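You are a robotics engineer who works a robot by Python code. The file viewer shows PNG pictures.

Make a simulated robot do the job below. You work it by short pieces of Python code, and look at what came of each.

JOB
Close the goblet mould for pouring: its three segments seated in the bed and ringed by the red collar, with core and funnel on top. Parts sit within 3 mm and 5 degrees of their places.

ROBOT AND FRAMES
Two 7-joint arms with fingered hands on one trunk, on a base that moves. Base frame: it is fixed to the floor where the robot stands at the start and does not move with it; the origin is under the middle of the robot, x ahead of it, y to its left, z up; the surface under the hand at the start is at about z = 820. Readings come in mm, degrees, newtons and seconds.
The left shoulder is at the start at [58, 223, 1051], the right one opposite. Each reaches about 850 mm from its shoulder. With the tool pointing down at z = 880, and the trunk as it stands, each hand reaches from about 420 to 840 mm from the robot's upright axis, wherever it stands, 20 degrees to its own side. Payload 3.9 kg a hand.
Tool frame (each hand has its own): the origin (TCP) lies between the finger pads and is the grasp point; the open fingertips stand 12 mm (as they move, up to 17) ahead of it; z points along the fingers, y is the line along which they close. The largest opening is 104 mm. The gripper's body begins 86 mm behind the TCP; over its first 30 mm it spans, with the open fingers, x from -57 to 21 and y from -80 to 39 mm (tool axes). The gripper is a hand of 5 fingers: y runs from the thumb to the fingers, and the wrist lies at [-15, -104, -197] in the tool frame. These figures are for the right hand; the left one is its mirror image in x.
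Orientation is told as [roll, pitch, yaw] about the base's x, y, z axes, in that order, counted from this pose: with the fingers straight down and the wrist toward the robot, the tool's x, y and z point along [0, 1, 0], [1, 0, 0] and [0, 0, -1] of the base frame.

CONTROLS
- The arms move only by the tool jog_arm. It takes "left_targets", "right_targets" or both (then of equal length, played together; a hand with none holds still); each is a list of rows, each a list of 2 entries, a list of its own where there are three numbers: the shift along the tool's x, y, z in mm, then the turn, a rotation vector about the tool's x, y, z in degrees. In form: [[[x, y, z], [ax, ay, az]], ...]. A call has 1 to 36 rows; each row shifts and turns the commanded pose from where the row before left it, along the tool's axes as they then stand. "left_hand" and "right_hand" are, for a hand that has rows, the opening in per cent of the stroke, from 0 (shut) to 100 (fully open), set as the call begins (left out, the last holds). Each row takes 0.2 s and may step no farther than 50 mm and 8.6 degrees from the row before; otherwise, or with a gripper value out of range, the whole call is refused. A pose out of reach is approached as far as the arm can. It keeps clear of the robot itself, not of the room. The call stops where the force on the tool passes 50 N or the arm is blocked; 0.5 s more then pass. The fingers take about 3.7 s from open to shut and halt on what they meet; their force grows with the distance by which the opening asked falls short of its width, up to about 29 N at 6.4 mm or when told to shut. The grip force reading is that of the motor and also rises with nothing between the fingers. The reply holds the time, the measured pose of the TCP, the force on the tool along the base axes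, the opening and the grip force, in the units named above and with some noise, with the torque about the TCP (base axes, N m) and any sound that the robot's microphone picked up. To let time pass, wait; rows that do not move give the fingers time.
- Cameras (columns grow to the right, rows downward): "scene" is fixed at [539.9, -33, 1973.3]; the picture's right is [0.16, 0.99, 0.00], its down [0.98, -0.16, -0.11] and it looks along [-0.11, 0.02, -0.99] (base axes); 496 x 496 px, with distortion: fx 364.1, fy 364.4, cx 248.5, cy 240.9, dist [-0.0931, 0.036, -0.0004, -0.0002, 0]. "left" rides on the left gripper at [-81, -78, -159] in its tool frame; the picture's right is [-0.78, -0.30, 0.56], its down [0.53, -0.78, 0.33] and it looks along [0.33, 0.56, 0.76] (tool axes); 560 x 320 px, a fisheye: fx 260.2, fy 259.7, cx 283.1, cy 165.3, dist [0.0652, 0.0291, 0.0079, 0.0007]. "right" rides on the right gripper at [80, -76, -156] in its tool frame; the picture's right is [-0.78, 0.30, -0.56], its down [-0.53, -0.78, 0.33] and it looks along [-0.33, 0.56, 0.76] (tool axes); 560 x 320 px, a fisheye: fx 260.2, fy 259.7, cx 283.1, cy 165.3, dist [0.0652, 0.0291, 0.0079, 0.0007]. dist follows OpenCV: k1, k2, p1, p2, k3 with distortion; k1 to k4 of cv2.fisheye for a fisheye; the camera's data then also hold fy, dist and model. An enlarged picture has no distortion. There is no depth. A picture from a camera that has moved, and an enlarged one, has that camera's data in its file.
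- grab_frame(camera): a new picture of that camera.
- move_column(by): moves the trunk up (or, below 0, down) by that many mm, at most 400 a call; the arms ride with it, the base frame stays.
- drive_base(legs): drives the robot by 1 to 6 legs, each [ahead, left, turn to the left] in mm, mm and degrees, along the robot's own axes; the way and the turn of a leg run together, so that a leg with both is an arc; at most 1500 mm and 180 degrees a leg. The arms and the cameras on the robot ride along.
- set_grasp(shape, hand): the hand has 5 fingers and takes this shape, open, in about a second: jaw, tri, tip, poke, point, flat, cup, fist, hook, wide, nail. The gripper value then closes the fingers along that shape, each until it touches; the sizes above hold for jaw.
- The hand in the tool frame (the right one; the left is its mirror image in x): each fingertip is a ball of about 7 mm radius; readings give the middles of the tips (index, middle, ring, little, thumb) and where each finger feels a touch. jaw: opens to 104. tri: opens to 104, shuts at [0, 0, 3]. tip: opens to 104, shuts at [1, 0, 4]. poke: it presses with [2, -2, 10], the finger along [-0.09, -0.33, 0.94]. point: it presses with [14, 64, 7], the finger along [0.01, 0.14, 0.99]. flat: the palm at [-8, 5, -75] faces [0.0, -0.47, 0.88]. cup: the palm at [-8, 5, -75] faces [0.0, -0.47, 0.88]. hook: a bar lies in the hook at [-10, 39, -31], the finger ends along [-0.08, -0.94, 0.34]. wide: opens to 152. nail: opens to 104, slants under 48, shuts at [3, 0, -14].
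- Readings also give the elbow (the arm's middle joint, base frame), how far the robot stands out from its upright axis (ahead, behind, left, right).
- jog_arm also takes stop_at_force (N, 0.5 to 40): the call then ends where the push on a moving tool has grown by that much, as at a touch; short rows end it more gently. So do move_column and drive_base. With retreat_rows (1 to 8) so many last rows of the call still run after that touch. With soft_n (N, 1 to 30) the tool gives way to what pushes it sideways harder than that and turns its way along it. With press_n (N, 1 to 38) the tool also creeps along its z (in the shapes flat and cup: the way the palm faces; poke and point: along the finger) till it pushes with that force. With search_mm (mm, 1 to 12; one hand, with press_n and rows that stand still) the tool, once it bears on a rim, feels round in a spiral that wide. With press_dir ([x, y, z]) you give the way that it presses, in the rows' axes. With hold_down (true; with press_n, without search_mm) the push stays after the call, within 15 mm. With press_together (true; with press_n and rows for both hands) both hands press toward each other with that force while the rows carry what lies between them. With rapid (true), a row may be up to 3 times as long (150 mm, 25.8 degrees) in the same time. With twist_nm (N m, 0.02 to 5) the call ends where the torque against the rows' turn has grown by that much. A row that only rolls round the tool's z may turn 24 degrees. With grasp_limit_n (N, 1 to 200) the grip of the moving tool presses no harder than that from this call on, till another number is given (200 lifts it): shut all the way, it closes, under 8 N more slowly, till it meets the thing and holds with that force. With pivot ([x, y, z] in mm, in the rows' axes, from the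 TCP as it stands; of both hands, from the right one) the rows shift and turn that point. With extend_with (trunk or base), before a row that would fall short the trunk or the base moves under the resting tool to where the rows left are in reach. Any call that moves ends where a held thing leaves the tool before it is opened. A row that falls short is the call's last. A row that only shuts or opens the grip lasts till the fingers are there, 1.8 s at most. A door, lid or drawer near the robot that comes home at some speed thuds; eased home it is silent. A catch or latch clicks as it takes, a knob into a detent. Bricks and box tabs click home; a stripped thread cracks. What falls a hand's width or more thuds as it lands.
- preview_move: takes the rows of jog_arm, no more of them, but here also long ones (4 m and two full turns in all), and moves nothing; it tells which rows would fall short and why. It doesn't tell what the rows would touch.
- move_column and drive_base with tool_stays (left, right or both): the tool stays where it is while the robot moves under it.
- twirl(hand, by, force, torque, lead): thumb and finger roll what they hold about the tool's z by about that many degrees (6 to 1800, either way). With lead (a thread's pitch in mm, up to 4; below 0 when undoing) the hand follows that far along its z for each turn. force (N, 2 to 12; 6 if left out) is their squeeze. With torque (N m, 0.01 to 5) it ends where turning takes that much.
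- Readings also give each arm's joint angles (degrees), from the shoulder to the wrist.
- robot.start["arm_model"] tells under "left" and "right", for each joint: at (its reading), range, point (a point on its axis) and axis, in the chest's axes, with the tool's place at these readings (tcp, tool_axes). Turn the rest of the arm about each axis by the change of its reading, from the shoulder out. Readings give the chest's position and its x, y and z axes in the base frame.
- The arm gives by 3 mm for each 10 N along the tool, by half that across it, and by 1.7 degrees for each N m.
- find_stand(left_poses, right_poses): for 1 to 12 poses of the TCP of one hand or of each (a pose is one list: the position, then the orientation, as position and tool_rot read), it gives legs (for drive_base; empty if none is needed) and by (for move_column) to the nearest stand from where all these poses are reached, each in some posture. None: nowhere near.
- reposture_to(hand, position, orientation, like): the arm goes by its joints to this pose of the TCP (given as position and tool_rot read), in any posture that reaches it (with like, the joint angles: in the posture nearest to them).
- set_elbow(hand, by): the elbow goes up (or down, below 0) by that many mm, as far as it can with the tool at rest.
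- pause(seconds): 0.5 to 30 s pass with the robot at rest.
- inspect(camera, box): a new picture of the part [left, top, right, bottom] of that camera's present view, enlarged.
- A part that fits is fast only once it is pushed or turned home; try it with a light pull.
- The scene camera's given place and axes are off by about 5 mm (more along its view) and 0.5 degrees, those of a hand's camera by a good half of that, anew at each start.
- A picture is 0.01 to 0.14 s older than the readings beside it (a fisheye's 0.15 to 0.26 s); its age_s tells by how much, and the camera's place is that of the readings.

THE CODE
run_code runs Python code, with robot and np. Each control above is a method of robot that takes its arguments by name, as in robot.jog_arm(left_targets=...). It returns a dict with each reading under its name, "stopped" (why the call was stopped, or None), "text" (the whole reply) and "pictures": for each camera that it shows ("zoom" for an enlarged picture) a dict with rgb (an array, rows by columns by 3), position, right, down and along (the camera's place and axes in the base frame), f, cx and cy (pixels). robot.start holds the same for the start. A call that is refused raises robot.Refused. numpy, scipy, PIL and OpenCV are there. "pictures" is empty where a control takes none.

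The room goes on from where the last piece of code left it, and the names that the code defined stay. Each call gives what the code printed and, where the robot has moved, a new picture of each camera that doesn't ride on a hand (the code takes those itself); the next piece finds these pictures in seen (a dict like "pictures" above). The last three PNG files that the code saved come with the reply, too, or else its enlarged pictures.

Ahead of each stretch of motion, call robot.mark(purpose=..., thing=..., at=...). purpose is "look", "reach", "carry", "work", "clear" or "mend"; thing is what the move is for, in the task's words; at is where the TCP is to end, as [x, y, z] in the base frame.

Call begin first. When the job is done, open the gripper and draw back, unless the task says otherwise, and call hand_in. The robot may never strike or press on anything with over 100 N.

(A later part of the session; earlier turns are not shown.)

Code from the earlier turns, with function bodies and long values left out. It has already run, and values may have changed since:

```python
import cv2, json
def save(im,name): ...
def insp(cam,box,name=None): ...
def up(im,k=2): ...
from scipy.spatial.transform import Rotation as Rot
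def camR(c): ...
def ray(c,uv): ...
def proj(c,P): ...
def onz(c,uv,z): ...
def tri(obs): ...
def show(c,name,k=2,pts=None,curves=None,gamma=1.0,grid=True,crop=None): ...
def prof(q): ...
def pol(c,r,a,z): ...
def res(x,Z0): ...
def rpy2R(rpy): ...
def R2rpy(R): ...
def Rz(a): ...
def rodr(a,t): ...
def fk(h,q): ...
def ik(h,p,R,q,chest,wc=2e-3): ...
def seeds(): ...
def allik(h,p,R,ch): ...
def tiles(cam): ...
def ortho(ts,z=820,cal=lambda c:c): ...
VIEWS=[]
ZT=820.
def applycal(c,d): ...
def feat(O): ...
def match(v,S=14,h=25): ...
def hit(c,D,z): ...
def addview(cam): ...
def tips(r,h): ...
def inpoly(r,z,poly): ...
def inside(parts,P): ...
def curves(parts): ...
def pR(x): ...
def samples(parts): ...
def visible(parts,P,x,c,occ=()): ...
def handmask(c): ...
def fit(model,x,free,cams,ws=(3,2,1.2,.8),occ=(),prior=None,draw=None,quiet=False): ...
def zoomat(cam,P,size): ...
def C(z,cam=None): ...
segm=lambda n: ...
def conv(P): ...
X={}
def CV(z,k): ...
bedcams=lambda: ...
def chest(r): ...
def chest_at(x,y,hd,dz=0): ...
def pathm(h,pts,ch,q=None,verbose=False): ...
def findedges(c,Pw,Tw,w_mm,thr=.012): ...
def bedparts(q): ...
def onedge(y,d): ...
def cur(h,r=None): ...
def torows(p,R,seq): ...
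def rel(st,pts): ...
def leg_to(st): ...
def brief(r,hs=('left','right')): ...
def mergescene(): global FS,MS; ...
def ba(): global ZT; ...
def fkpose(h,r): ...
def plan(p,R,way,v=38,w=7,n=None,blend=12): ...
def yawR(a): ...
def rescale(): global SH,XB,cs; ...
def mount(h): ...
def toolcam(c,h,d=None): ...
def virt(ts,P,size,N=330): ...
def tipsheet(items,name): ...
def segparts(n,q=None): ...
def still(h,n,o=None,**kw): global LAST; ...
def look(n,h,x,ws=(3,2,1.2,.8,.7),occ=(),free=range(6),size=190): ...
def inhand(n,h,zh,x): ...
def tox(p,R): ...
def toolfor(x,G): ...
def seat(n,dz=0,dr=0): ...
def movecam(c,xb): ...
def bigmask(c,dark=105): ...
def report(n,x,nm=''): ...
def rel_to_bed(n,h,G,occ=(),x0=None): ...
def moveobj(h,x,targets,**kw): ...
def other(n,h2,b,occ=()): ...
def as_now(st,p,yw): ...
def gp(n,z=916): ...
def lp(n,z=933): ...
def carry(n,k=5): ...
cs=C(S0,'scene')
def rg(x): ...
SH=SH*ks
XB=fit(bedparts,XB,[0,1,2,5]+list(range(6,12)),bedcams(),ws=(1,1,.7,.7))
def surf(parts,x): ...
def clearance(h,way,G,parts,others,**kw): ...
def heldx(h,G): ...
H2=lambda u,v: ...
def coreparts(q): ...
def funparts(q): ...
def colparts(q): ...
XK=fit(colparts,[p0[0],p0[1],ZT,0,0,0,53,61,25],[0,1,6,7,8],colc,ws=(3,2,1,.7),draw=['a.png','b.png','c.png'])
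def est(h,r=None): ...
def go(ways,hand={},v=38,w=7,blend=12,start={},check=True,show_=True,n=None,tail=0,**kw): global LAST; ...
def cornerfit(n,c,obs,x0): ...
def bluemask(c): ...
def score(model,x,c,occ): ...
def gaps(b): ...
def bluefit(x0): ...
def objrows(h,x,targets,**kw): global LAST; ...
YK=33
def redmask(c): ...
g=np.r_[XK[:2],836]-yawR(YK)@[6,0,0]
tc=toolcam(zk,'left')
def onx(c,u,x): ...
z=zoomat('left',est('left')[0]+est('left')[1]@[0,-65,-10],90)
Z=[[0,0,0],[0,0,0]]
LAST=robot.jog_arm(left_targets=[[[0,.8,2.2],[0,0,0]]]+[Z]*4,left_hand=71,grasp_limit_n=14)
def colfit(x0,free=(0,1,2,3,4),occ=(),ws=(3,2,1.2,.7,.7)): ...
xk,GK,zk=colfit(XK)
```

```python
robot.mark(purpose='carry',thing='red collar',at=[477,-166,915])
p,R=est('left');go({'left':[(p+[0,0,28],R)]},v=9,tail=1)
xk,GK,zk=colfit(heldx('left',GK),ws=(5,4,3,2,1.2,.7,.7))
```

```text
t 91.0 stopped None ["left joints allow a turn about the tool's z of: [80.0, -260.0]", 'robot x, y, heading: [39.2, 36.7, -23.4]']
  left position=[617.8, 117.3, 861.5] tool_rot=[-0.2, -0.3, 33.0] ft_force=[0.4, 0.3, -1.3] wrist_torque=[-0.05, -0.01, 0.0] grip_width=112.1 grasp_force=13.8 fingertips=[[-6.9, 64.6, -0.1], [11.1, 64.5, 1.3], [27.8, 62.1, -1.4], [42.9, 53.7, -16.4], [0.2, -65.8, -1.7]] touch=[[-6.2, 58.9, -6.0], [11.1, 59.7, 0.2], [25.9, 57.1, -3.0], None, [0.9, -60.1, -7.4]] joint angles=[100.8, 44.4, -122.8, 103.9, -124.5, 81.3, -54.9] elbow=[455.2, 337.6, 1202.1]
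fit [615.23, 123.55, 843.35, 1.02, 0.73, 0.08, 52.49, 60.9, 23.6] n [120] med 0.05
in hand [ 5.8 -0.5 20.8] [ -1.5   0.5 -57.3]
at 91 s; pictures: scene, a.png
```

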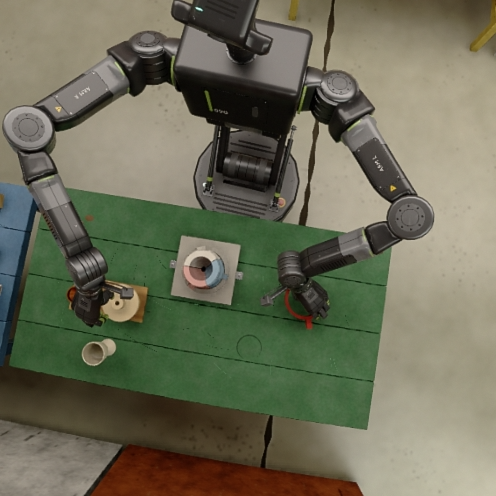

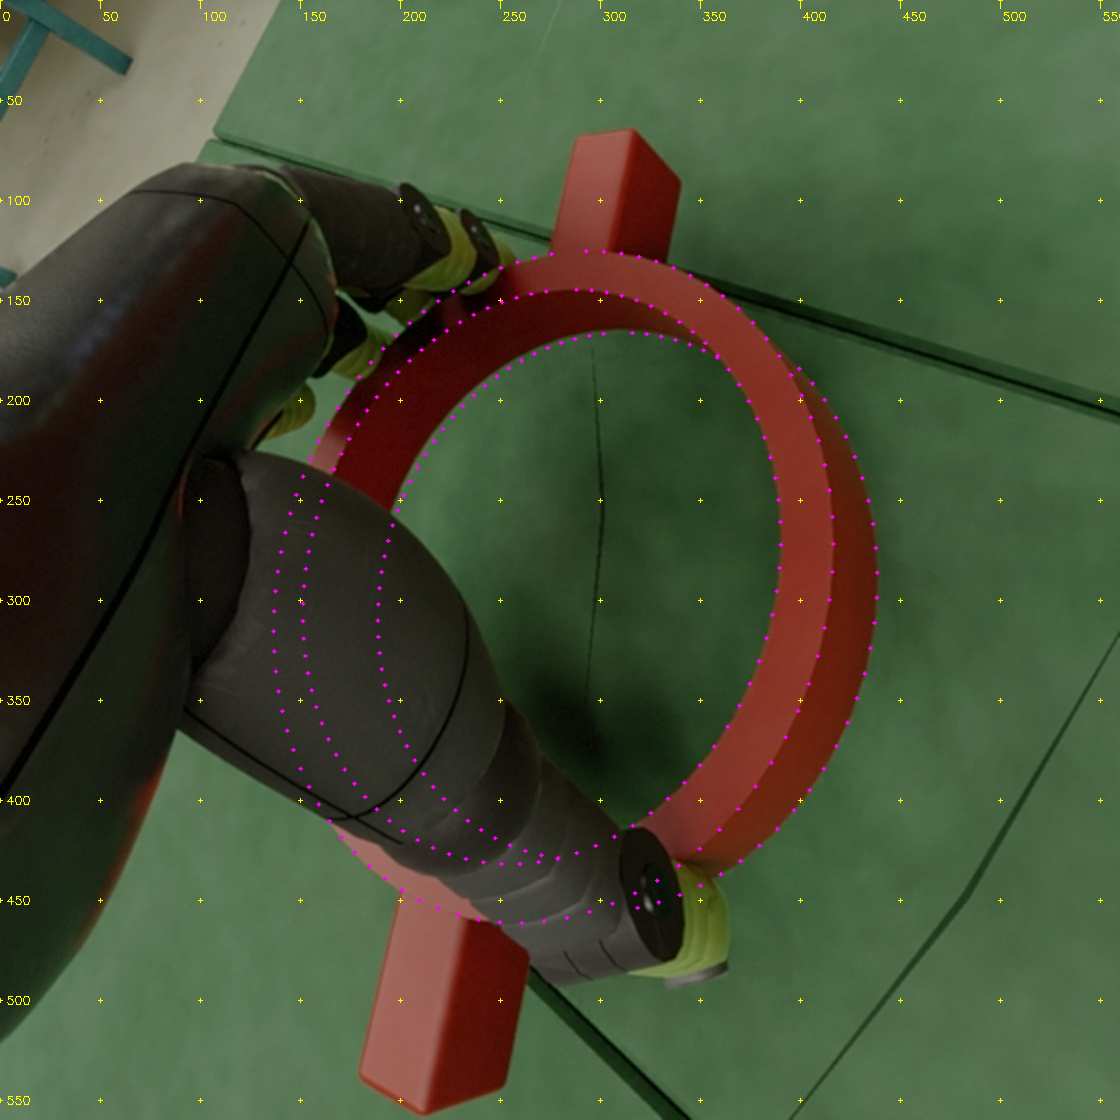

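```python
ZTOP=XB[2]+SH[0];MC=XB[:2]+[.1,-.2];print(ZTOP)
def kpose(dz,yw): return np.r_[MC,ZTOP+dz,0,0,yw]
p,R=est('left');t1=toolfor(kpose(20,-15),GK);t2=toolfor(kpose(8,-15),GK)
way=[(np.array([575,30,t1[0][2]]),yawR(27)),(t1[0]+[10,20,0],t1[1]),t2]
SEGS=[(segparts(n),X[n]) for n in X]
lug=[([(52,0),(90,0),(90,24),(52,24)],0,360,90,[])]
print(clearance('left',way,GK,lug,SEGS,v=26))
go({'left':way},v=26,tail=2)
def colcheck(G,dz=None):
    xk,G,zk=colfit(heldx('left',G),ws=(4,3,2,1.2,.7,.7),occ=SEGS)
    zz=C(zoomat('left',np.r_[MC,ZTOP-45],200));oc=[(colparts(XK[6:]),xk[:6])]
    xb=fit(bedparts,XB,[0,1,2],[zz],ws=(4,3,2,1,.7),occ=SEGS+oc);c1=movecam(zz,xb)
    for n in ('pink','white'):
        xp=fit(segm(n),X[n],[0,1,3,4,5],[c1],ws=(1.5,1.2,.8,.7),occ=oc+[(segparts(m),X[m]) for m in X if m!=n],quiet=True,draw=['b.png' if n=='pink' else None],prior=.3);report(n,xp,n)
    x=xk.copy();x[:3]+=XB[:3]-xb[:3];print('collar by hand',x[:3]-np.r_[MC,ZTOP],x[3:5])
    zs=redmask(C(zoomat('scene',x[:3],220)));ch=redmask(movecam(C(zk),xb))
    x2=fit(colparts,x,range(5),[ch,zs],ws=(1.5,1,.7,.7),draw=['a.png','c.png'],occ=SEGS);print('collar by both',x2[:3]-np.r_[MC,ZTOP],x2[3:5])
    return x[:6],x2[:6],G
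a,b,GK=colcheck(GK)
```

```text
942.3205458782189
[148, 137, 126, 119, 110, 95, 81, 62, 40, 23, 19, 19, 20, 20, 18, 11, 8]
t 94.7 stopped stopped in row 18 (left hand): the held thing left the tool; the commanded pose is now the measured one ["left joints allow a turn about the tool's z of: [100.0, -260.0]", 'robot x, y, heading: [39.2, 36.7, -23.4]', 'stopped in row 18 (left hand): the held thing left the tool; the commanded pose is now the measured one']
  left position=[476.8, -166.9, 971.8] tool_rot=[-1.2, -1.1, 17.9] ft_force=[0.0, -1.0, 1.3] wrist_torque=[0.01, -0.03, -0.01] grip_width=105.4 grasp_force=0.2 fingertips=[[-6.6, 52.0, 4.6], [9.7, 57.0, 4.4], [28.0, 61.2, -0.7], [43.2, 57.6, -20.4], [0.0, -53.4, 1.8]] touch=[None, [14.6, 61.5, 11.7], [28.5, 56.4, 4.2], None, None] joint angles=[105.9, 2.7, -106.9, 91.7, -107.0, 96.6, -50.8] elbow=[438.6, 103.9, 1249.3]
fit [450.91, -178.61, 985.2, -11.32, 1.97, -14.92, 52.49, 60.9, 23.6] n [27] med 0.12
in hand [ -5.  -28.3 -12.4] [  8.9   6.3 -56.3]
fit [474.41, -162.55, 834.02, 0.0, 0.0, 180.96, 58.61, 60.79, 73.8, 12.32, 3.19, 0.73] n [119] med 0.07
pink radial,tang,z [0.7, -0.59, -0.02] key [0.69, -0.04, 0.22] tilt [-0.23, -0.06] dyaw 0.49
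white radial,tang,z [0.89, -0.3, 0.0] key [0.89, -0.05, -0.06] tilt [-0.09, -0.06] dyaw 0.22
collar by hand [-23.6 -15.9  41.9] [-11.3   2. ]
fit [447.35, -180.81, 990.41, -13.83, 2.27, -14.92, 52.49, 60.9, 23.6] n [21, 0] med 0.06
collar by both [-27.4 -19.5  48.1] [-13.8   2.3]
at 96 s; pictures: scene, b.png, a.png, c.png
```

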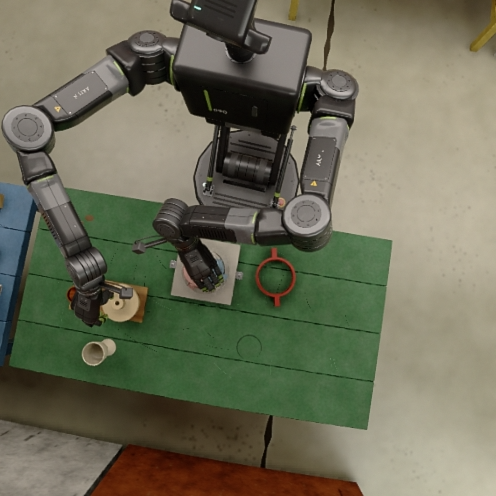

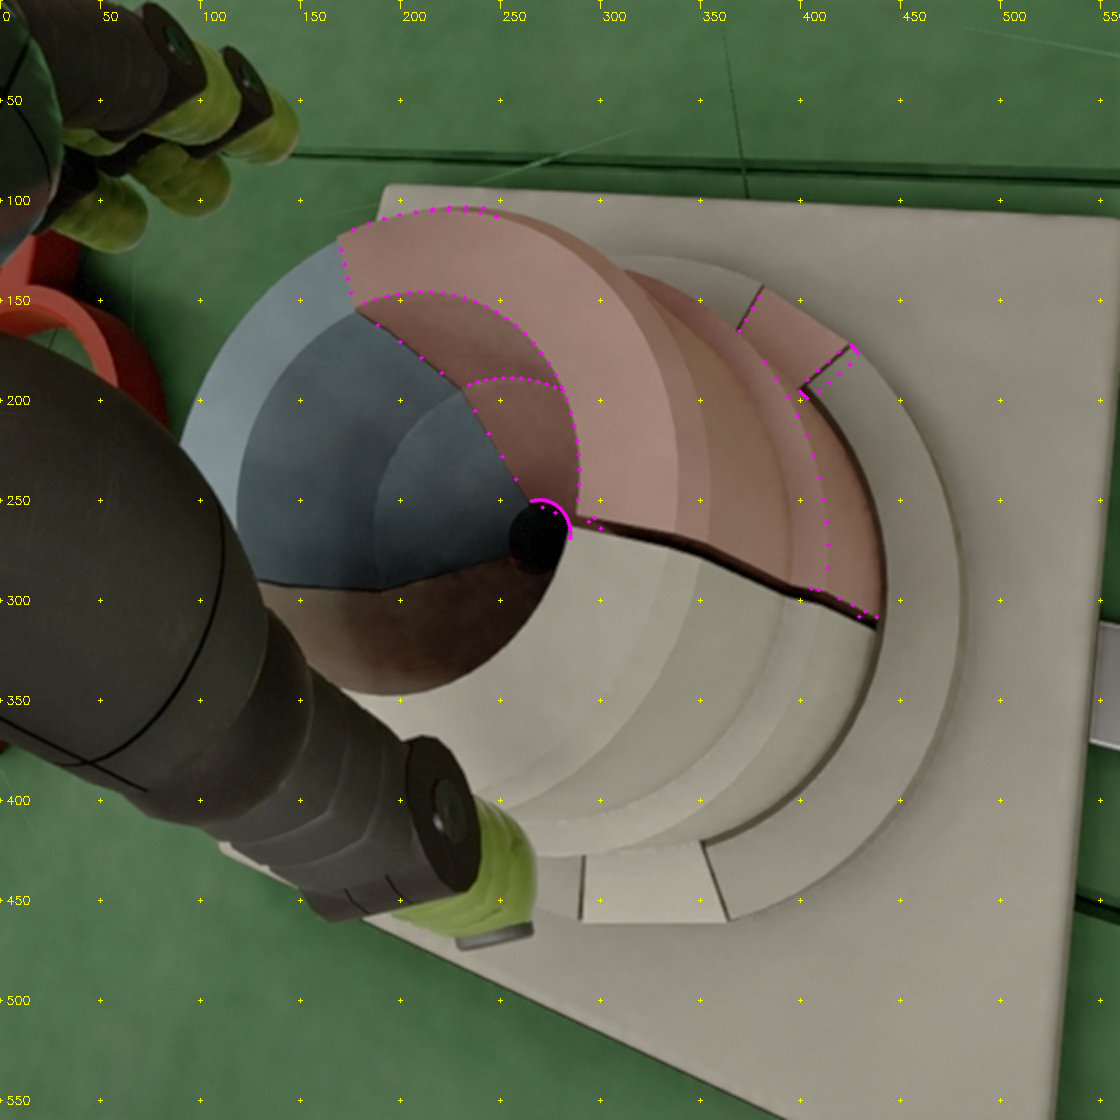

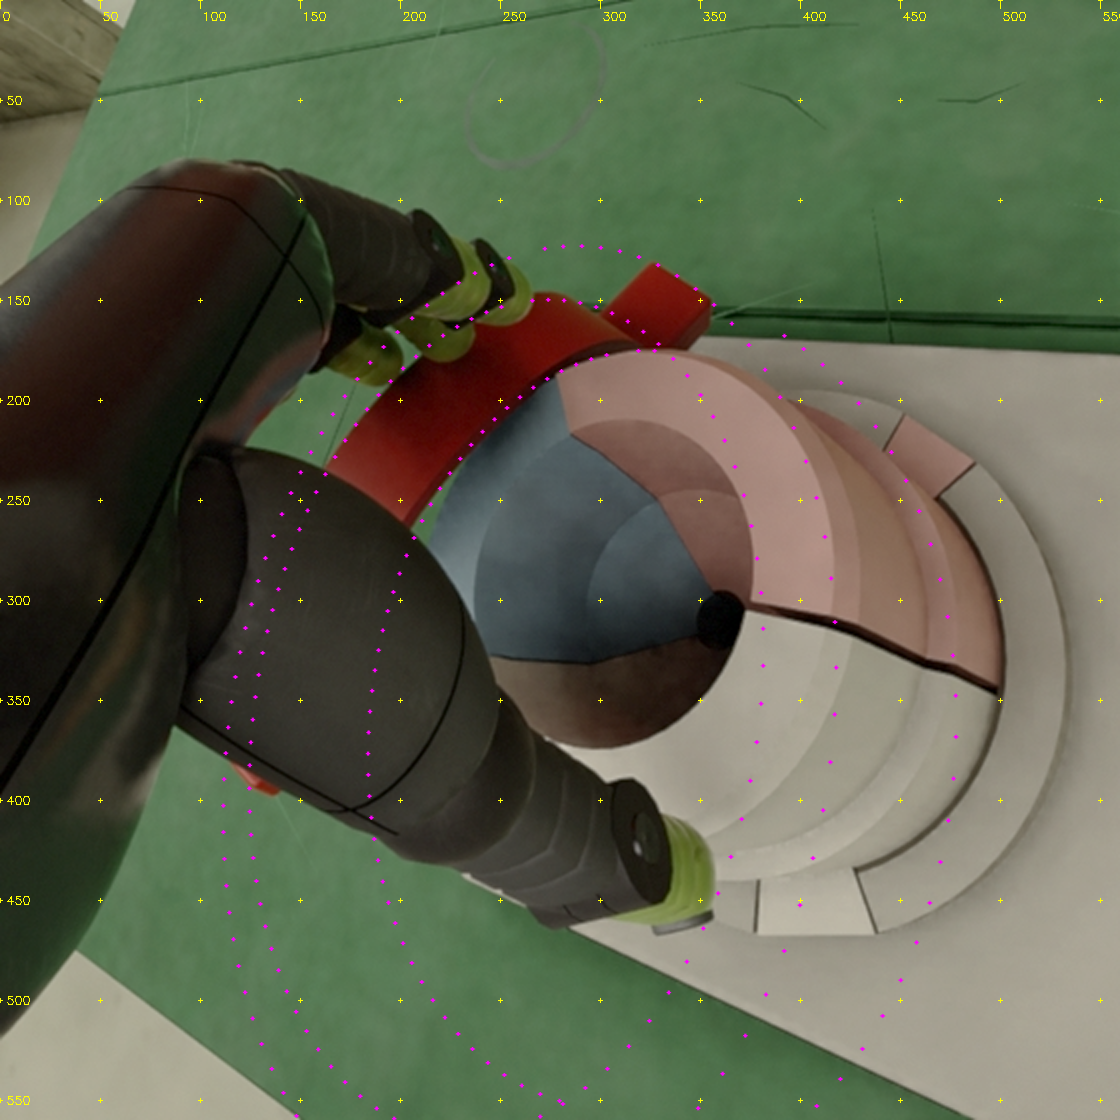

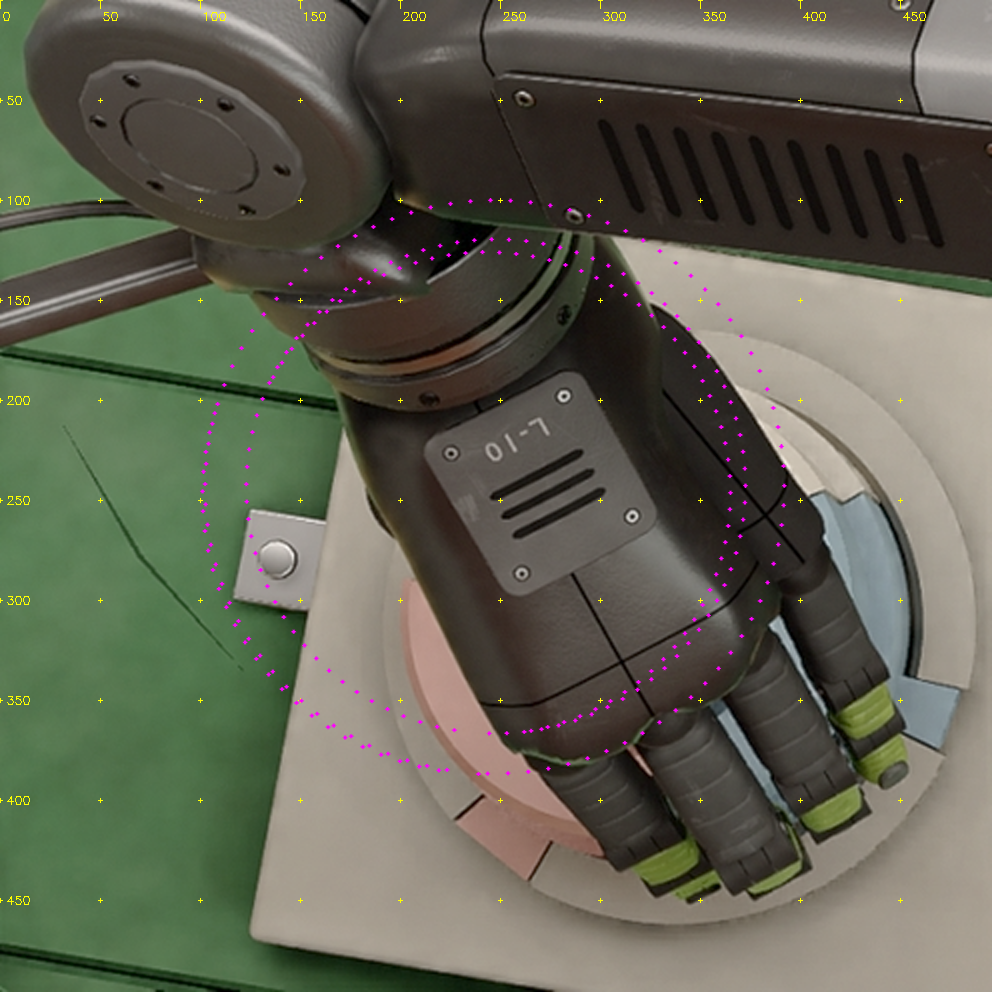

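```python
print(LAST['text'])
p0=onz(cs,(276,277),ZT+23);zk3=zoomat('scene',p0,200);c3=C(zk3)
XK2=fit(colparts,np.r_[p0[:2],ZT,0,0,0,XK[6:]],[0,1],[redmask(c3)],ws=(4,3,2,1,.7))
fit(colparts,XK2,[0,1,6,7],[redmask(c3)],ws=(1,.7,.7));show(c3,'a.png',gamma=.6)
z=zoomat('left',p0,260);show(z,'b.png',gamma=.55);print(z['age_s'])
o=virt([CV(t,1) for t in VIEWS[1]['t']],XK[:3]+[0,0,12],150,500);show(o,'c.png',gamma=.5)
```

```text
clock: 94.7
left_position: [476.8, -166.9, 971.8]
left_tool_rot: [-1.2, -1.1, 17.9]
left_ft_force: [0.0, -1.0, 1.3]
left_wrist_torque: [0.01, -0.03, -0.01]
left_grip_width: 105.4
left_grasp_force: 0.2
left_shape: wide
left_fingertips: [[-6.6, 52.0, 4.6], [9.7, 57.0, 4.4], [28.0, 61.2, -0.7], [43.2, 57.6, -20.4], [0.0, -53.4, 1.8]]
left_touch: [-, [14.6, 61.5, 11.7], [28.5, 56.4, 4.2], -, -]
left_joint angles: [105.9, 2.7, -106.9, 91.7, -107.0, 96.6, -50.8]
left_elbow: [438.6, 103.9, 1249.3]
right_position: [536.7, -427.8, 984.2]
right_tool_rot: [0.4, 0.3, -34.7]
right_ft_force: [-0.4, -0.3, 0.1]
right_wrist_torque: [0.0, -0.02, 0.02]
right_grip_width: 39.1
right_grasp_force: 0.0
right_shape: tri
right_fingertips: [[7.9, 26.3, 4.1], [-8.8, 25.8, 4.0], [-24.4, -6.6, -55.8], [-37.1, -8.6, -62.0], [-0.8, -28.3, 3.0]]
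right_joint angles: [112.3, 33.0, -122.7, 78.7, -103.0, 52.7, -114.4]
right_elbow: [154.8, -437.3, 1264.7]
left joints allow a turn about the tool's z of: [100.0, -260.0]
trunk travel left (down, up): [-292.0, 100.0]
robot x, y, heading: [39.2, 36.7, -23.4]
stands out: [702.0, 371.0, 283.0, 470.0]
chest position: [23.3, 42.2, 1177.5]
chest axes: [[0.9185, -0.3934, -0.0396], [0.3937, 0.9192, 0.0015], [0.0358, -0.017, 0.9992]]
stopped in row 18 (left hand): the held thing left the tool; the commanded pose is now the measured one
fit [533.06, 48.93, 817.74, 0.0, 0.0, 0.0, 52.49, 60.9, 23.6] n [233] med 0.09
fit [533.07, 48.93, 817.74, 0.0, 0.0, 0.0, 52.49, 60.92, 23.6] n [233] med 0.09
0.229
at 96 s; pictures: a.png, b.png, c.png
```

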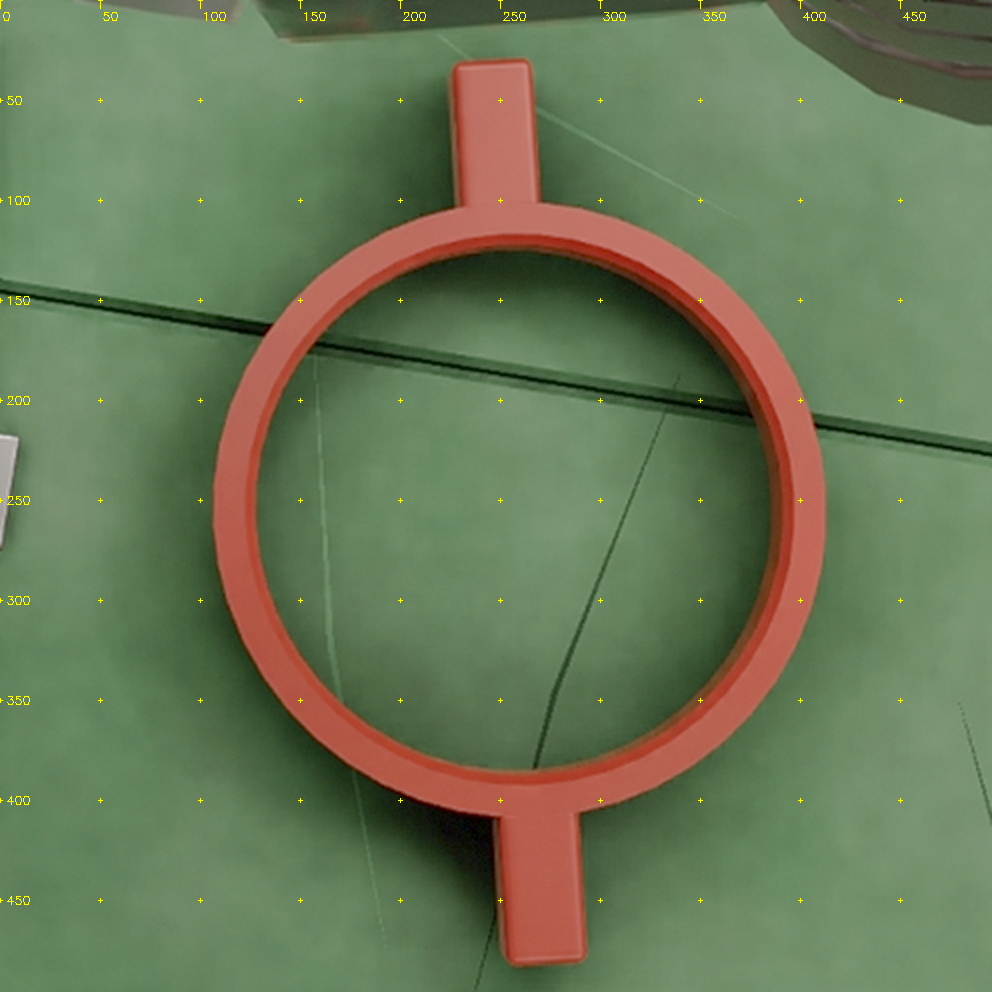

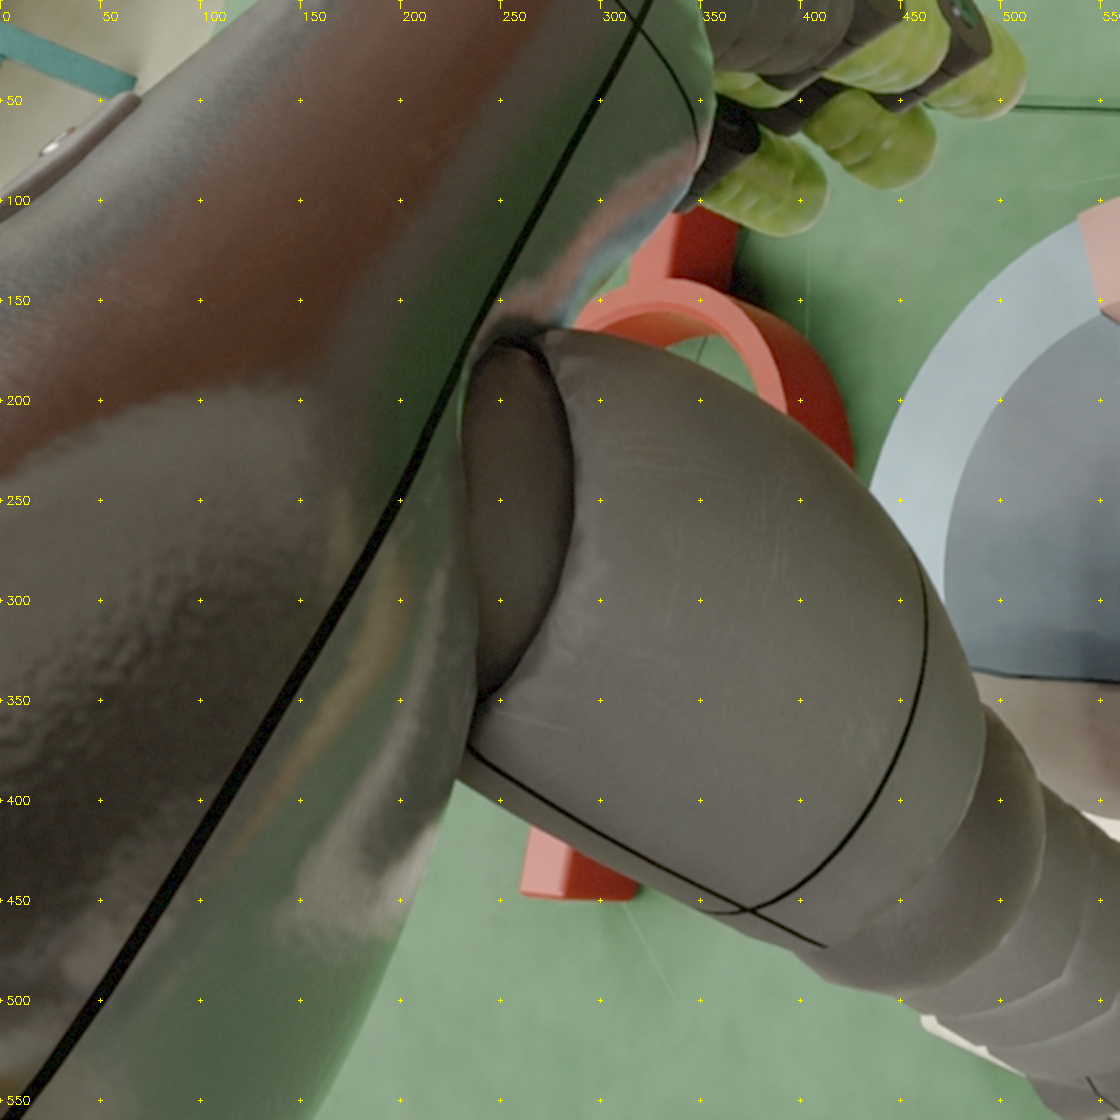

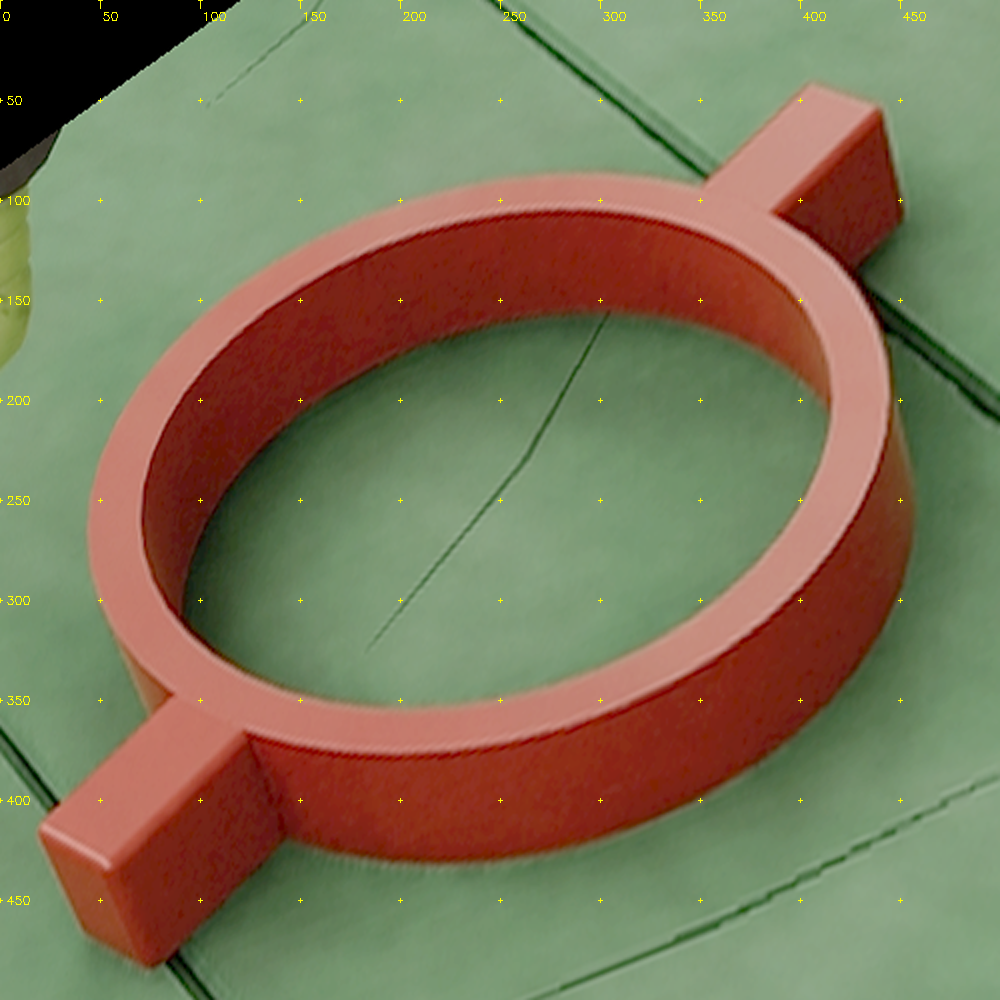

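```python
e1=onz(c3,H2(492,60),ZT+23.6);e2=onz(c3,H2(546,964),ZT+23.6);AK=np.degrees(np.arctan2(*(e2-e1)[1::-1]));print(e1,e2,AK)
def Rx(a): return Rot.from_euler('x',a,degrees=True).as_matrix()
def Ry(a): return Rot.from_euler('y',a,degrees=True).as_matrix()
GL=np.diag([-1.,1,-1]);GR=np.eye(3)
def lpose(c,K): return np.array(c)+K@[76,0,4],K@GL
def rpose(c,K): return np.array(c)+K@[-76,0,-4],K@GR
def Kof(psi,roll,pitch=0): return Rz(psi)@Ry(pitch)@Rz(-90)@Ry(-roll)
K0=Rz(AK);c0=np.r_[XK2[:2],ZT+14];print(np.abs(Kof(AK+90,0)-K0).max(),Kof(0,90).round(1))
CH=chest(LAST);QS={h:np.array(LAST[h+'_joint angles']) for h in ('left','right')}
def sim(h,way,q=None,st=None,verbose=False,v=70,w=14):
    q=QS[h] if q is None else q;ms=[]
    for p,R in plan(*(st or est(h)),way,v=v,w=w,blend=0):
        q,e,mg,el=ik(h,p,R,q,CH);ms.append(mg if e<1 else -e)
        if verbose: print(p.round(0),q.round(0),round(e,1),'el',el.round(0),'wr',(p+R@[15 if h=='left' else -15,-104,-197]).round(0))
    return round(min(ms)),q
m,qL=sim('left',[(lpose(c0,K0)[0]+[0,0,120],K0@GL),lpose(c0,K0)]);print(m,qL)
for c in [(560,200,985),(520,120,990),(600,120,990),(520,200,985)]:
  for psi in (0,20,40):
    for roll in (70,90):
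      for pitch in (0,25):
        K=Kof(psi,roll,pitch);ml,q1=sim('left',[lpose(c,K)],qL,lpose(c0,K0));pr=rpose(c,K)
        mr,q2=sim('right',[(np.array([500,-150,1030.]),Kof(psi/2-15,180-(180-roll)/2,pitch/2)),pr])
        print(c,psi,roll,pitch,'L',ml,q1[4:].round(0),'R',mr,q2[4:].round(0),'rwrist',(pr[0]+pr[1]@[-15,-104,-197]).round(0))
```

```text
[444.1  59.3 841.3] [622.2  38.3 841.3] -6.737639840022977
1.1102230246251565e-16 [[ 0.  1. -0.]
 [-0.  0.  1.]
 [ 1.  0.  0.]]
16 [  93.2   17.4 -121.5   67.9  -91.9   95.4  -23.5]
(560, 200, 985) 0 70 0 L 13 [ -57.   14. -146.] R -14 [-145.  -40.  -61.] rwrist [456.  42. 831.]
(560, 200, 985) 0 70 25 L 21 [ -52.   31. -127.] R 11 [-102.  -12.  -87.] rwrist [401.  42. 889.]
(560, 200, 985) 0 90 0 L 7 [-117.  -38.  -72.] R 10 [-127.  -22.  -76.] rwrist [456.  -1. 894.]
(560, 200, 985) 0 90 25 L 20 [ -21.   22. -152.] R 17 [-111.    9.  -84.] rwrist [427.  -1. 946.]
(560, 200, 985) 20 70 0 L 2 [-152.   28.  -53.] R -78 [ -75.   48. -172.] rwrist [516.  16. 831.]
(560, 200, 985) 20 70 25 L 18 [-107.   21.  -62.] R 5 [ -55.   38. -160.] rwrist [464.  -3. 889.]
(560, 200, 985) 20 90 0 L -22 [-137.   10.  -75.] R -50 [ -90.   50. -172.] rwrist [531. -24. 894.]
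(560, 200, 985) 20 90 25 L 13 [-139.   12.  -35.] R 9 [ -58.   43. -154.] rwrist [504. -34. 946.]
(560, 200, 985) 40 70 0 L -24 [-164.   57.  -38.] R -102 [ -67.   64. -172.] rwrist [582.  12. 831.]
(560, 200, 985) 40 70 25 L 10 [-145.   44.  -19.] R -23 [ -15.   61. -172.] rwrist [539. -23. 889.]
(560, 200, 985) 40 90 0 L -58 [-163.   34.  -62.] R -97 [ -83.   65. -172.] rwrist [610. -21. 894.]
(560, 200, 985) 40 90 25 L -9 [-164.   43.  -21.] R -36 [ -29.   65. -172.] rwrist [588. -39. 946.]
(520, 120, 990) 0 70 0 L 6 [-147.   14.  -54.] R 17 [-125.  -41.  -73.] rwrist [416. -38. 836.]
(520, 120, 990) 0 70 25 L 19 [-85.  26. -90.] R 28 [ -89.   -7. -106.] rwrist [361. -38. 894.]
(520, 120, 990) 0 90 0 L 6 [ -90.   37. -128.] R 27 [-118.  -20.  -88.] rwrist [416. -81. 899.]
(520, 120, 990) 0 90 25 L 14 [-109.   -8.  -58.] R 33 [-114.   14.  -85.] rwrist [387. -81. 951.]
(520, 120, 990) 20 70 0 L -8 [-149.   62.  -85.] R -45 [ -88.   65. -172.] rwrist [476. -64. 836.]
(520, 120, 990) 20 70 25 L 9 [-136.   34.  -29.] R 21 [ -64.   39. -147.] rwrist [424. -83. 894.]
(520, 120, 990) 20 90 0 L -12 [-133.   43. -107.] R -26 [ -90.   61. -172.] rwrist [ 491. -104.  899.]
(520, 120, 990) 20 90 25 L 4 [-133.   58.  -73.] R 25 [ -68.   45. -143.] rwrist [ 464. -114.  951.]
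(520, 120, 990) 40 70 0 L -45 [-164.   82.   16.] R -62 [ -83.   81. -172.] rwrist [542. -68. 836.]
(520, 120, 990) 40 70 25 L 0 [-153.   65.   -7.] R 12 [ -55.   68. -159.] rwrist [ 499. -103.  894.]
(520, 120, 990) 40 90 0 L -95 [-164.  115.   55.] R -66 [ -90.   78. -172.] rwrist [ 570. -101.  899.]
(520, 120, 990) 40 90 25 L -23 [-164.   65.  -71.] R 5 [ -64.   78. -167.] rwrist [ 548. -119.  951.]
(600, 120, 990) 0 70 0 L 18 [-109.   14.  -93.] R -10 [-151.  -50.  -47.] rwrist [496. -38. 836.]
(600, 120, 990) 0 70 25 L 21 [ -76.   34. -103.] R 18 [-118.  -18.  -59.] rwrist [441. -38. 894.]
(600, 120, 990) 0 90 0 L 11 [ -84.   35. -133.] R 13 [-132.  -32.  -59.] rwrist [496. -81. 899.]
(600, 120, 990) 0 90 25 L 21 [ -44.   13. -127.] R 23 [ -69.   18. -129.] rwrist [467. -81. 951.]
(600, 120, 990) 20 70 0 L 5 [-146.   58.  -87.] R -78 [ -82.   59. -172.] rwrist [556. -64. 836.]
(600, 120, 990) 20 70 25 L 21 [-122.   35.  -49.] R 7 [ -55.   50. -162.] rwrist [504. -83. 894.]
(600, 120, 990) 20 90 0 L -6 [-132.   42. -107.] R -62 [ -90.   58. -172.] rwrist [ 571. -104.  899.]
(600, 120, 990) 20 90 25 L 13 [-132.   46.  -66.] R 8 [ -58.   57. -162.] rwrist [ 544. -114.  951.]
(600, 120, 990) 40 70 0 L -30 [-164.   72.  -13.] R -106 [ -78.   75. -172.] rwrist [622. -68. 836.]
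(600, 120, 990) 40 70 25 L 16 [-148.   57.  -15.] R -35 [ -13.   74. -172.] rwrist [ 579. -103.  894.]
(600, 120, 990) 40 90 0 L -101 [-164.   97.   41.] R -111 [ -90.   74. -172.] rwrist [ 650. -101.  899.]
(600, 120, 990) 40 90 25 L -9 [-164.   71.  -83.] R -52 [ -72.   78. -172.] rwrist [ 628. -119.  951.]
(520, 200, 985) 0 70 0 L 7 [ -64.   14. -141.] R 4 [-130.  -40.  -72.] rwrist [416.  42. 831.]
(520, 200, 985) 0 70 25 L 19 [ -55.   29. -124.] R 14 [-116.    2.  -98.] rwrist [361.  42. 889.]
(520, 200, 985) 0 90 0 L 4 [-114.  -41.  -78.] R 16 [-117.  -16.  -95.] rwrist [416.  -1. 894.]
(520, 200, 985) 0 90 25 L 16 [ -31.   21. -145.] R 20 [-130.   19.  -78.] rwrist [387.  -1. 946.]
(520, 200, 985) 20 70 0 L -1 [-149.   31.  -60.] R -62 [ -80.   50. -172.] rwrist [476.  16. 831.]
(520, 200, 985) 20 70 25 L 11 [-113.   22.  -56.] R 12 [ -61.   32. -152.] rwrist [424.  -3. 889.]
(520, 200, 985) 20 90 0 L -2 [-107.   36. -118.] R -33 [ -90.   51. -172.] rwrist [491. -24. 894.]
(520, 200, 985) 20 90 25 L 7 [-136.   14.  -41.] R 16 [ -64.   36. -144.] rwrist [464. -34. 946.]
(520, 200, 985) 40 70 0 L -39 [-164.   52.  -46.] R -81 [ -71.   66. -172.] rwrist [542.  12. 831.]
(520, 200, 985) 40 70 25 L 2 [-147.   47.  -19.] R 1 [ -48.   64. -166.] rwrist [499. -23. 889.]
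(520, 200, 985) 40 90 0 L -60 [-164.   31.  -60.] R -75 [ -87.   68. -172.] rwrist [570. -21. 894.]
(520, 200, 985) 40 90 25 L -13 [-158.   45.  -37.] R -8 [ -33.   67. -172.] rwrist [548. -39. 946.]
at 96 s; pictures: none, as the robot has not moved
```

```python
gl=np.r_[XK2[:2],ZT+3+14.5]+K0@[75.5,0,0];RL=K0@GL;print(gl,R2rpy(RL))
robot.mark(purpose='mend',thing='red collar',at=gl.round().tolist())
LAST=robot.set_grasp(shape='tri',hand='left')
p,R=est('left');go({'left':[(np.array([560,-35,975.]),yawR(60)),(gl+[0,0,38],RL)]},hand={'left':36},v=30,tail=1)
def colparts(q):
    ri,ro,h=q[:3];s=q[3] if len(q)>3 else 1
    if s>0: ring=([(ri,0),(ro,0),(ro,h),(ri+2.2,h),(ri,h-3.2)],0,360,90,[0,1,2,3,4])
    else: ring=([(ri+2.2,0),(ro,0),(ro,h),(ri,h),(ri,3.2)],0,360,90,[0,1,2,3,4])
    return [ring,('box',ro-.6,89.5,7.65,h),('box',-89.5,-ro+.6,7.65,h)]
_inside,_curves,_surf=inside,curves,surf
def inside(parts,P):
    o=_inside([p for p in parts if p[0]!='box'],P)
    for p in parts:
        if p[0]=='box': o|=(P[...,0]>p[1])&(P[...,0]<p[2])&(abs(P[...,1])<p[3])&(P[...,2]>0)&(P[...,2]<p[4])
    return o
def boxedges(p,n=7):
    V=[np.array([x,y,z]) for x in p[1:3] for y in (-p[3],p[3]) for z in (0,p[4])]
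    return [np.linspace(V[i],V[j],n) for i in range(8) for j in range(i) if bin(i^j).count('1')==1 and max(abs(V[i][0]),abs(V[j][0]))>70]
def curves(parts): return _curves([p for p in parts if p[0]!='box'])+[e for p in parts if p[0]=='box' for e in boxedges(p)]
def surf(parts,x): return np.concatenate([_surf([p for p in parts if p[0]!='box'],x)]+[e@pR(x).T+x[:3] for p in parts if p[0]=='box' for e in boxedges(p,12)])
KQ=list(XK[6:9])
XK2=fit(colparts,np.r_[XK2[:5],AK,KQ,1],[0,1,5],[redmask(c3)],ws=(1.5,1,.7),draw=['b.png'])
zk=zoomat('left',XK2[:3]+[30,0,12],210);xk=fit(colparts,XK2,[0,1,2,5],[redmask(C(zk))],ws=(3,2,1,.7),draw=['a.png']);GK=inhand('','left',zk,xk);print(GK[0],GK[1]*57.3)
```

```text
[608.   40.1 835.2] [ 0.   0.  83.3]
t 100.4 stopped None ["left joints allow a turn about the tool's z of: [130.0, -210.0]", 'robot x, y, heading: [39.2, 36.7, -23.4]']
  left position=[608.9, 40.1, 874.1] tool_rot=[0.0, -0.1, 83.5] ft_force=[0.1, -0.4, -0.4] wrist_torque=[0.0, -0.01, 0.03] grip_width=38.0 grasp_force=0.0 fingertips=[[-8.4, 24.8, 4.2], [8.8, 25.2, 4.3], [24.9, -6.6, -55.0], [37.1, -7.7, -61.6], [-0.2, -26.2, 2.8]] joint angles=[97.9, 19.4, -120.5, 72.0, -90.2, 98.8, -23.4] elbow=[467.4, 196.1, 1196.2]
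fit [533.06, 49.01, 817.74, 0.0, 0.0, -6.63, 52.49, 60.9, 23.6, 1.0] n [373] med 0.11
fit [533.69, 47.45, 817.21, 0.0, 0.0, -6.68, 52.49, 60.9, 23.6, 1.0] n [220] med 0.12
[74.8 -1.8 58.7] [[-57.3  -0.1   0.2]
 [ -0.1  57.3   0.1]
 [ -0.2   0.1 -57.3]]
at 100 s; pictures: scene, b.png, a.png
```

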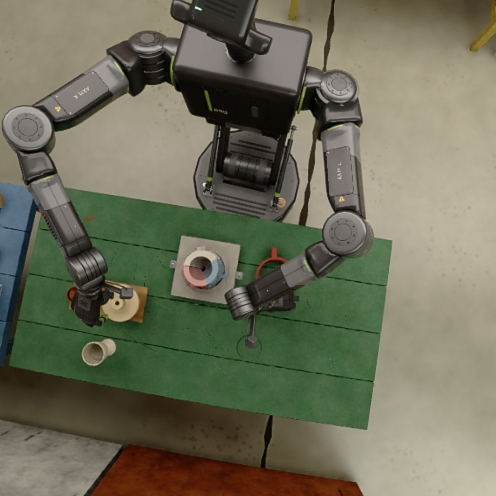

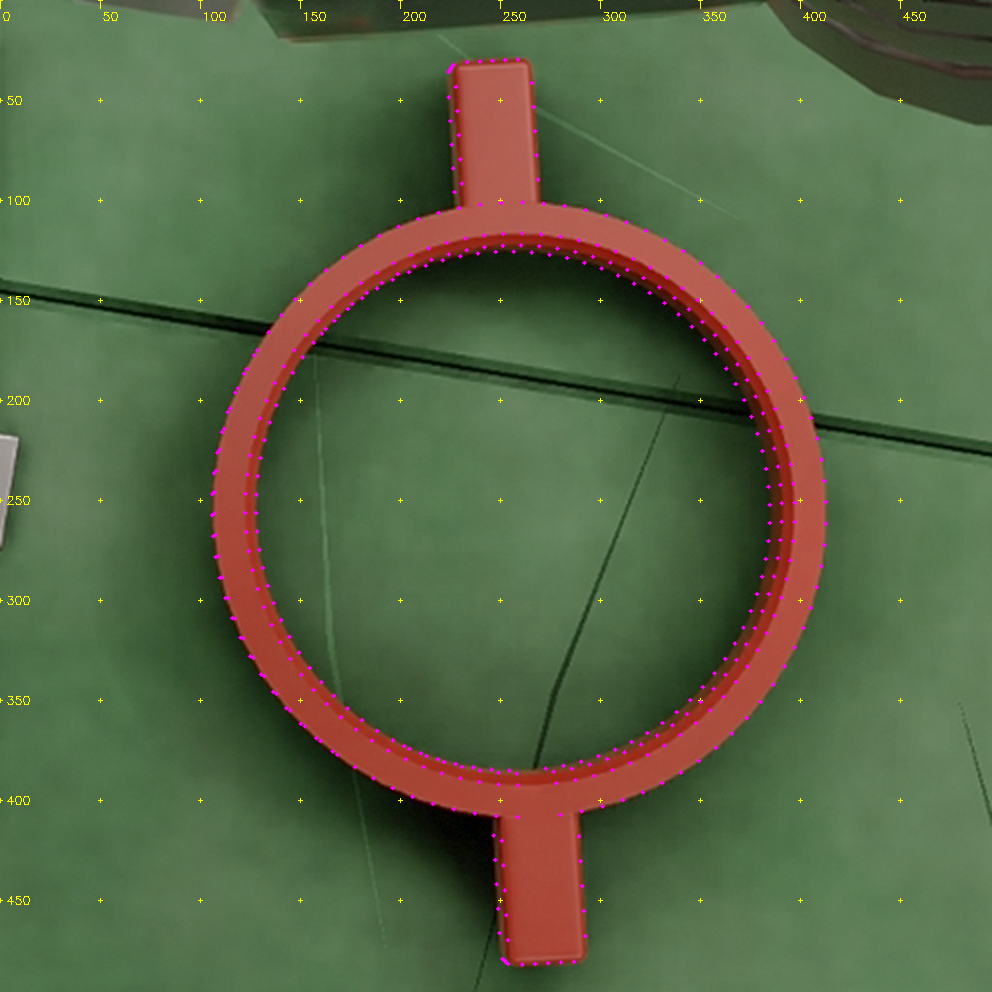

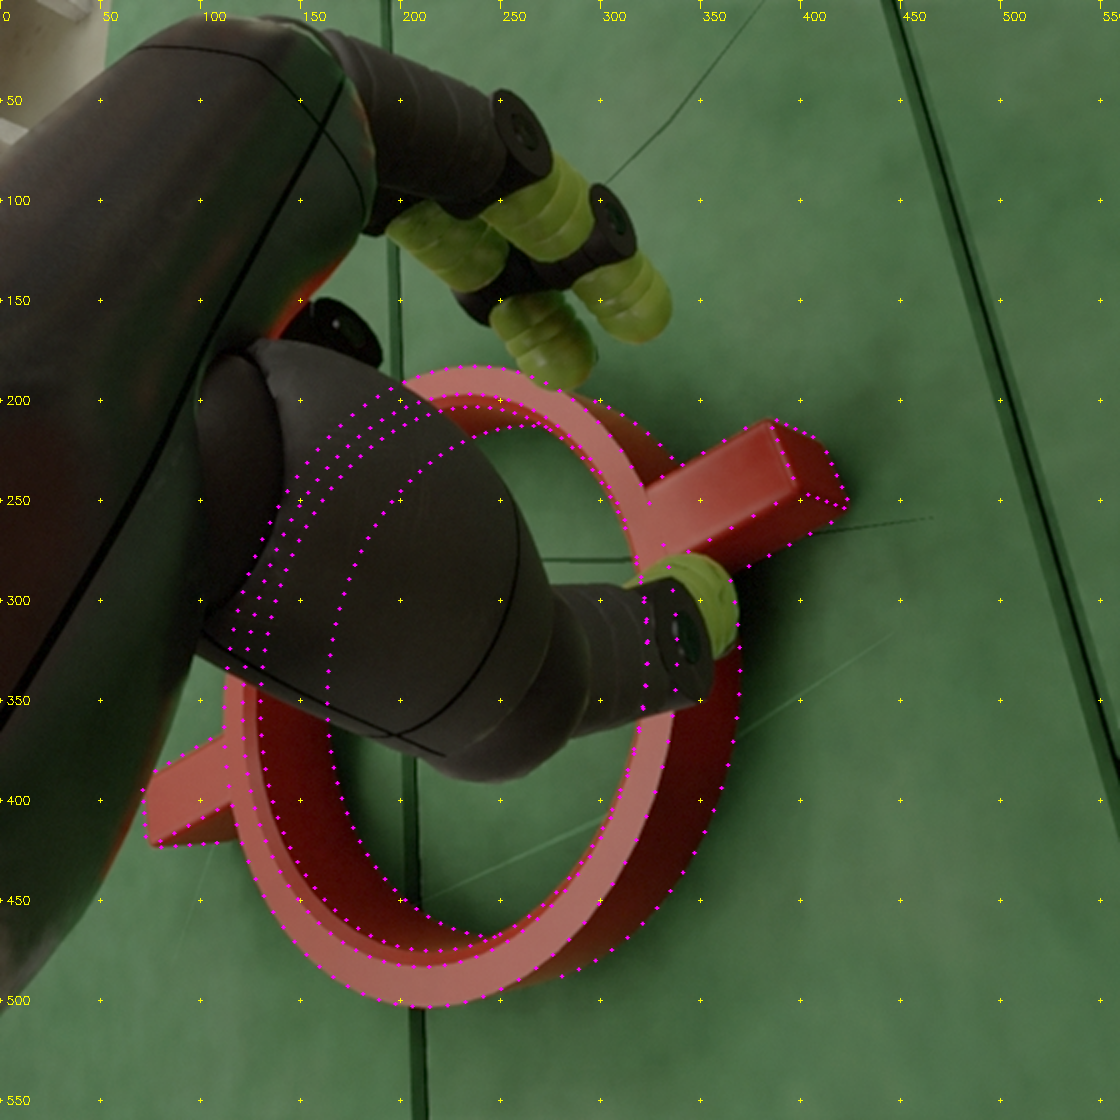

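```python
p,R=est('left');r=go({'left':[(p+R@[-.9,-1.2,39.6],R)]},v=10,stop_at_force=4)
assert not r['stopped']
still('left',4,0,grasp_limit_n=26)
def kfit(h,G,s=1,ws=(4,3,2,1.2,.7,.7),name='a.png',occ=(),size=230):
    x0=heldx(h,G);zk=zoomat(h,x0[:3]+pR(x0)@[0,0,12],size);tc=redmask(toolcam(zk,h))
    T=np.diag([1.,-1,-1]) if G[1][2,2]<0 else np.eye(3);c=dict(tc);c['position']=T@tc['position'];c['right'],c['down'],c['along']=(T@camR(tc)).T
    x=fit(colparts,np.r_[tox(T@G[0],T@G[1]),KQ,s],range(6),[c],ws=ws,draw=[name],prior=.1)
    G=(T@x[:3],T@pR(x));print('in hand',G[0],'lugs',G[0]+G[1]@[75,0,12],G[0]+G[1]@[-75,0,12],'axis',G[1][:,2]*57.3,'x',G[1][:,0]*57.3);return G
GK=kfit('left',(GK[0]-[-.9,-1.2,39.6],GK[1]),name='b.png')
p,R=est('left');go({'left':[(p+[0,0,22],R)]},v=8,tail=2)
GK=kfit('left',GK,ws=(6,5,4,3,2,1.2,.7,.7))
```

```text
t 102.7 stopped None ["left joints allow a turn about the tool's z of: [130.0, -200.0]", 'robot x, y, heading: [39.2, 36.7, -23.4]']
  left position=[610.1, 40.3, 834.8] tool_rot=[0.0, 0.0, 83.3] ft_force=[0.2, -0.4, -0.2] wrist_torque=[0.02, 0.0, 0.04] grip_width=38.0 grasp_force=0.1 fingertips=[[-8.4, 24.8, 4.2], [8.8, 25.2, 4.3], [24.9, -6.6, -55.0], [37.1, -7.7, -61.6], [-0.2, -26.2, 2.8]] joint angles=[93.5, 17.6, -121.4, 68.4, -92.0, 95.7, -23.4] elbow=[470.9, 184.9, 1169.6]
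t 105.6 stopped None ["left joints allow a turn about the tool's z of: [130.0, -200.0]", 'robot x, y, heading: [39.2, 36.7, -23.4]']
  left position=[610.1, 40.7, 834.7] tool_rot=[0.0, 0.0, 83.3] ft_force=[-0.6, 0.1, 0.8] mean force=[0.04, -0.09, 0.16] wrist_torque=[0.03, -0.01, 0.0] grip_width=8.9 grasp_force=25.9 fingertips=[[-8.6, 10.7, 3.8], [5.5, 10.1, 3.1], [24.4, -4.5, -65.8], [37.5, -6.2, -70.3], [-1.7, -14.6, 2.0]] touch=[[-9.2, 5.7, 4.9], [6.3, 6.4, 2.3], None, None, [-0.7, -10.0, 1.5]] joint angles=[93.5, 17.7, -121.4, 68.5, -92.0, 95.7, -23.3] elbow=[472.1, 187.5, 1174.7]
fit [74.65, 0.47, -18.76, 0.31, 0.04, 178.58, 52.49, 60.9, 23.6, 1.0] n [112] med 0.09
in hand [74.6 -0.5 18.8] lugs [-0.3 -2.3  6.7] [149.6   1.5   6.8] axis [  0.    0.3 -57.3] x [-57.3  -1.4  -0. ]
t 107.0 stopped None ["left joints allow a turn about the tool's z of: [130.0, -200.0]", 'robot x, y, heading: [39.2, 36.7, -23.4]']
  left position=[609.4, 40.8, 858.4] tool_rot=[-0.1, 0.0, 83.3] ft_force=[0.0, 0.1, -2.6] mean force=[0.06, -0.53, -1.22] wrist_torque=[-0.01, -0.03, -0.03] grip_width=7.9 grasp_force=25.7 fingertips=[[-8.9, 10.5, 4.3], [9.3, 8.7, 3.1], [25.9, -4.0, -64.7], [36.4, -4.2, -70.3], [-1.1, -13.8, 2.1]] touch=[[-9.4, 7.1, 3.9], [10.0, 4.4, 2.8], None, None, [-1.8, -10.5, 2.7]] joint angles=[95.9, 18.8, -120.7, 70.6, -91.3, 97.6, -23.2] elbow=[473.0, 192.6, 1188.1]
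fit [66.47, 2.82, -4.4, -11.97, 3.47, 178.59, 52.49, 60.9, 23.6, 1.0] n [43] med 0.11
in hand [66.5 -2.8  4.4] lugs [ -7.7  -7.6 -11.4] [142.   -3.   -3.2] axis [  3.4 -11.9 -56. ] x [-57.2  -1.7  -3.1]
at 107 s; pictures: scene, b.png, a.png
```

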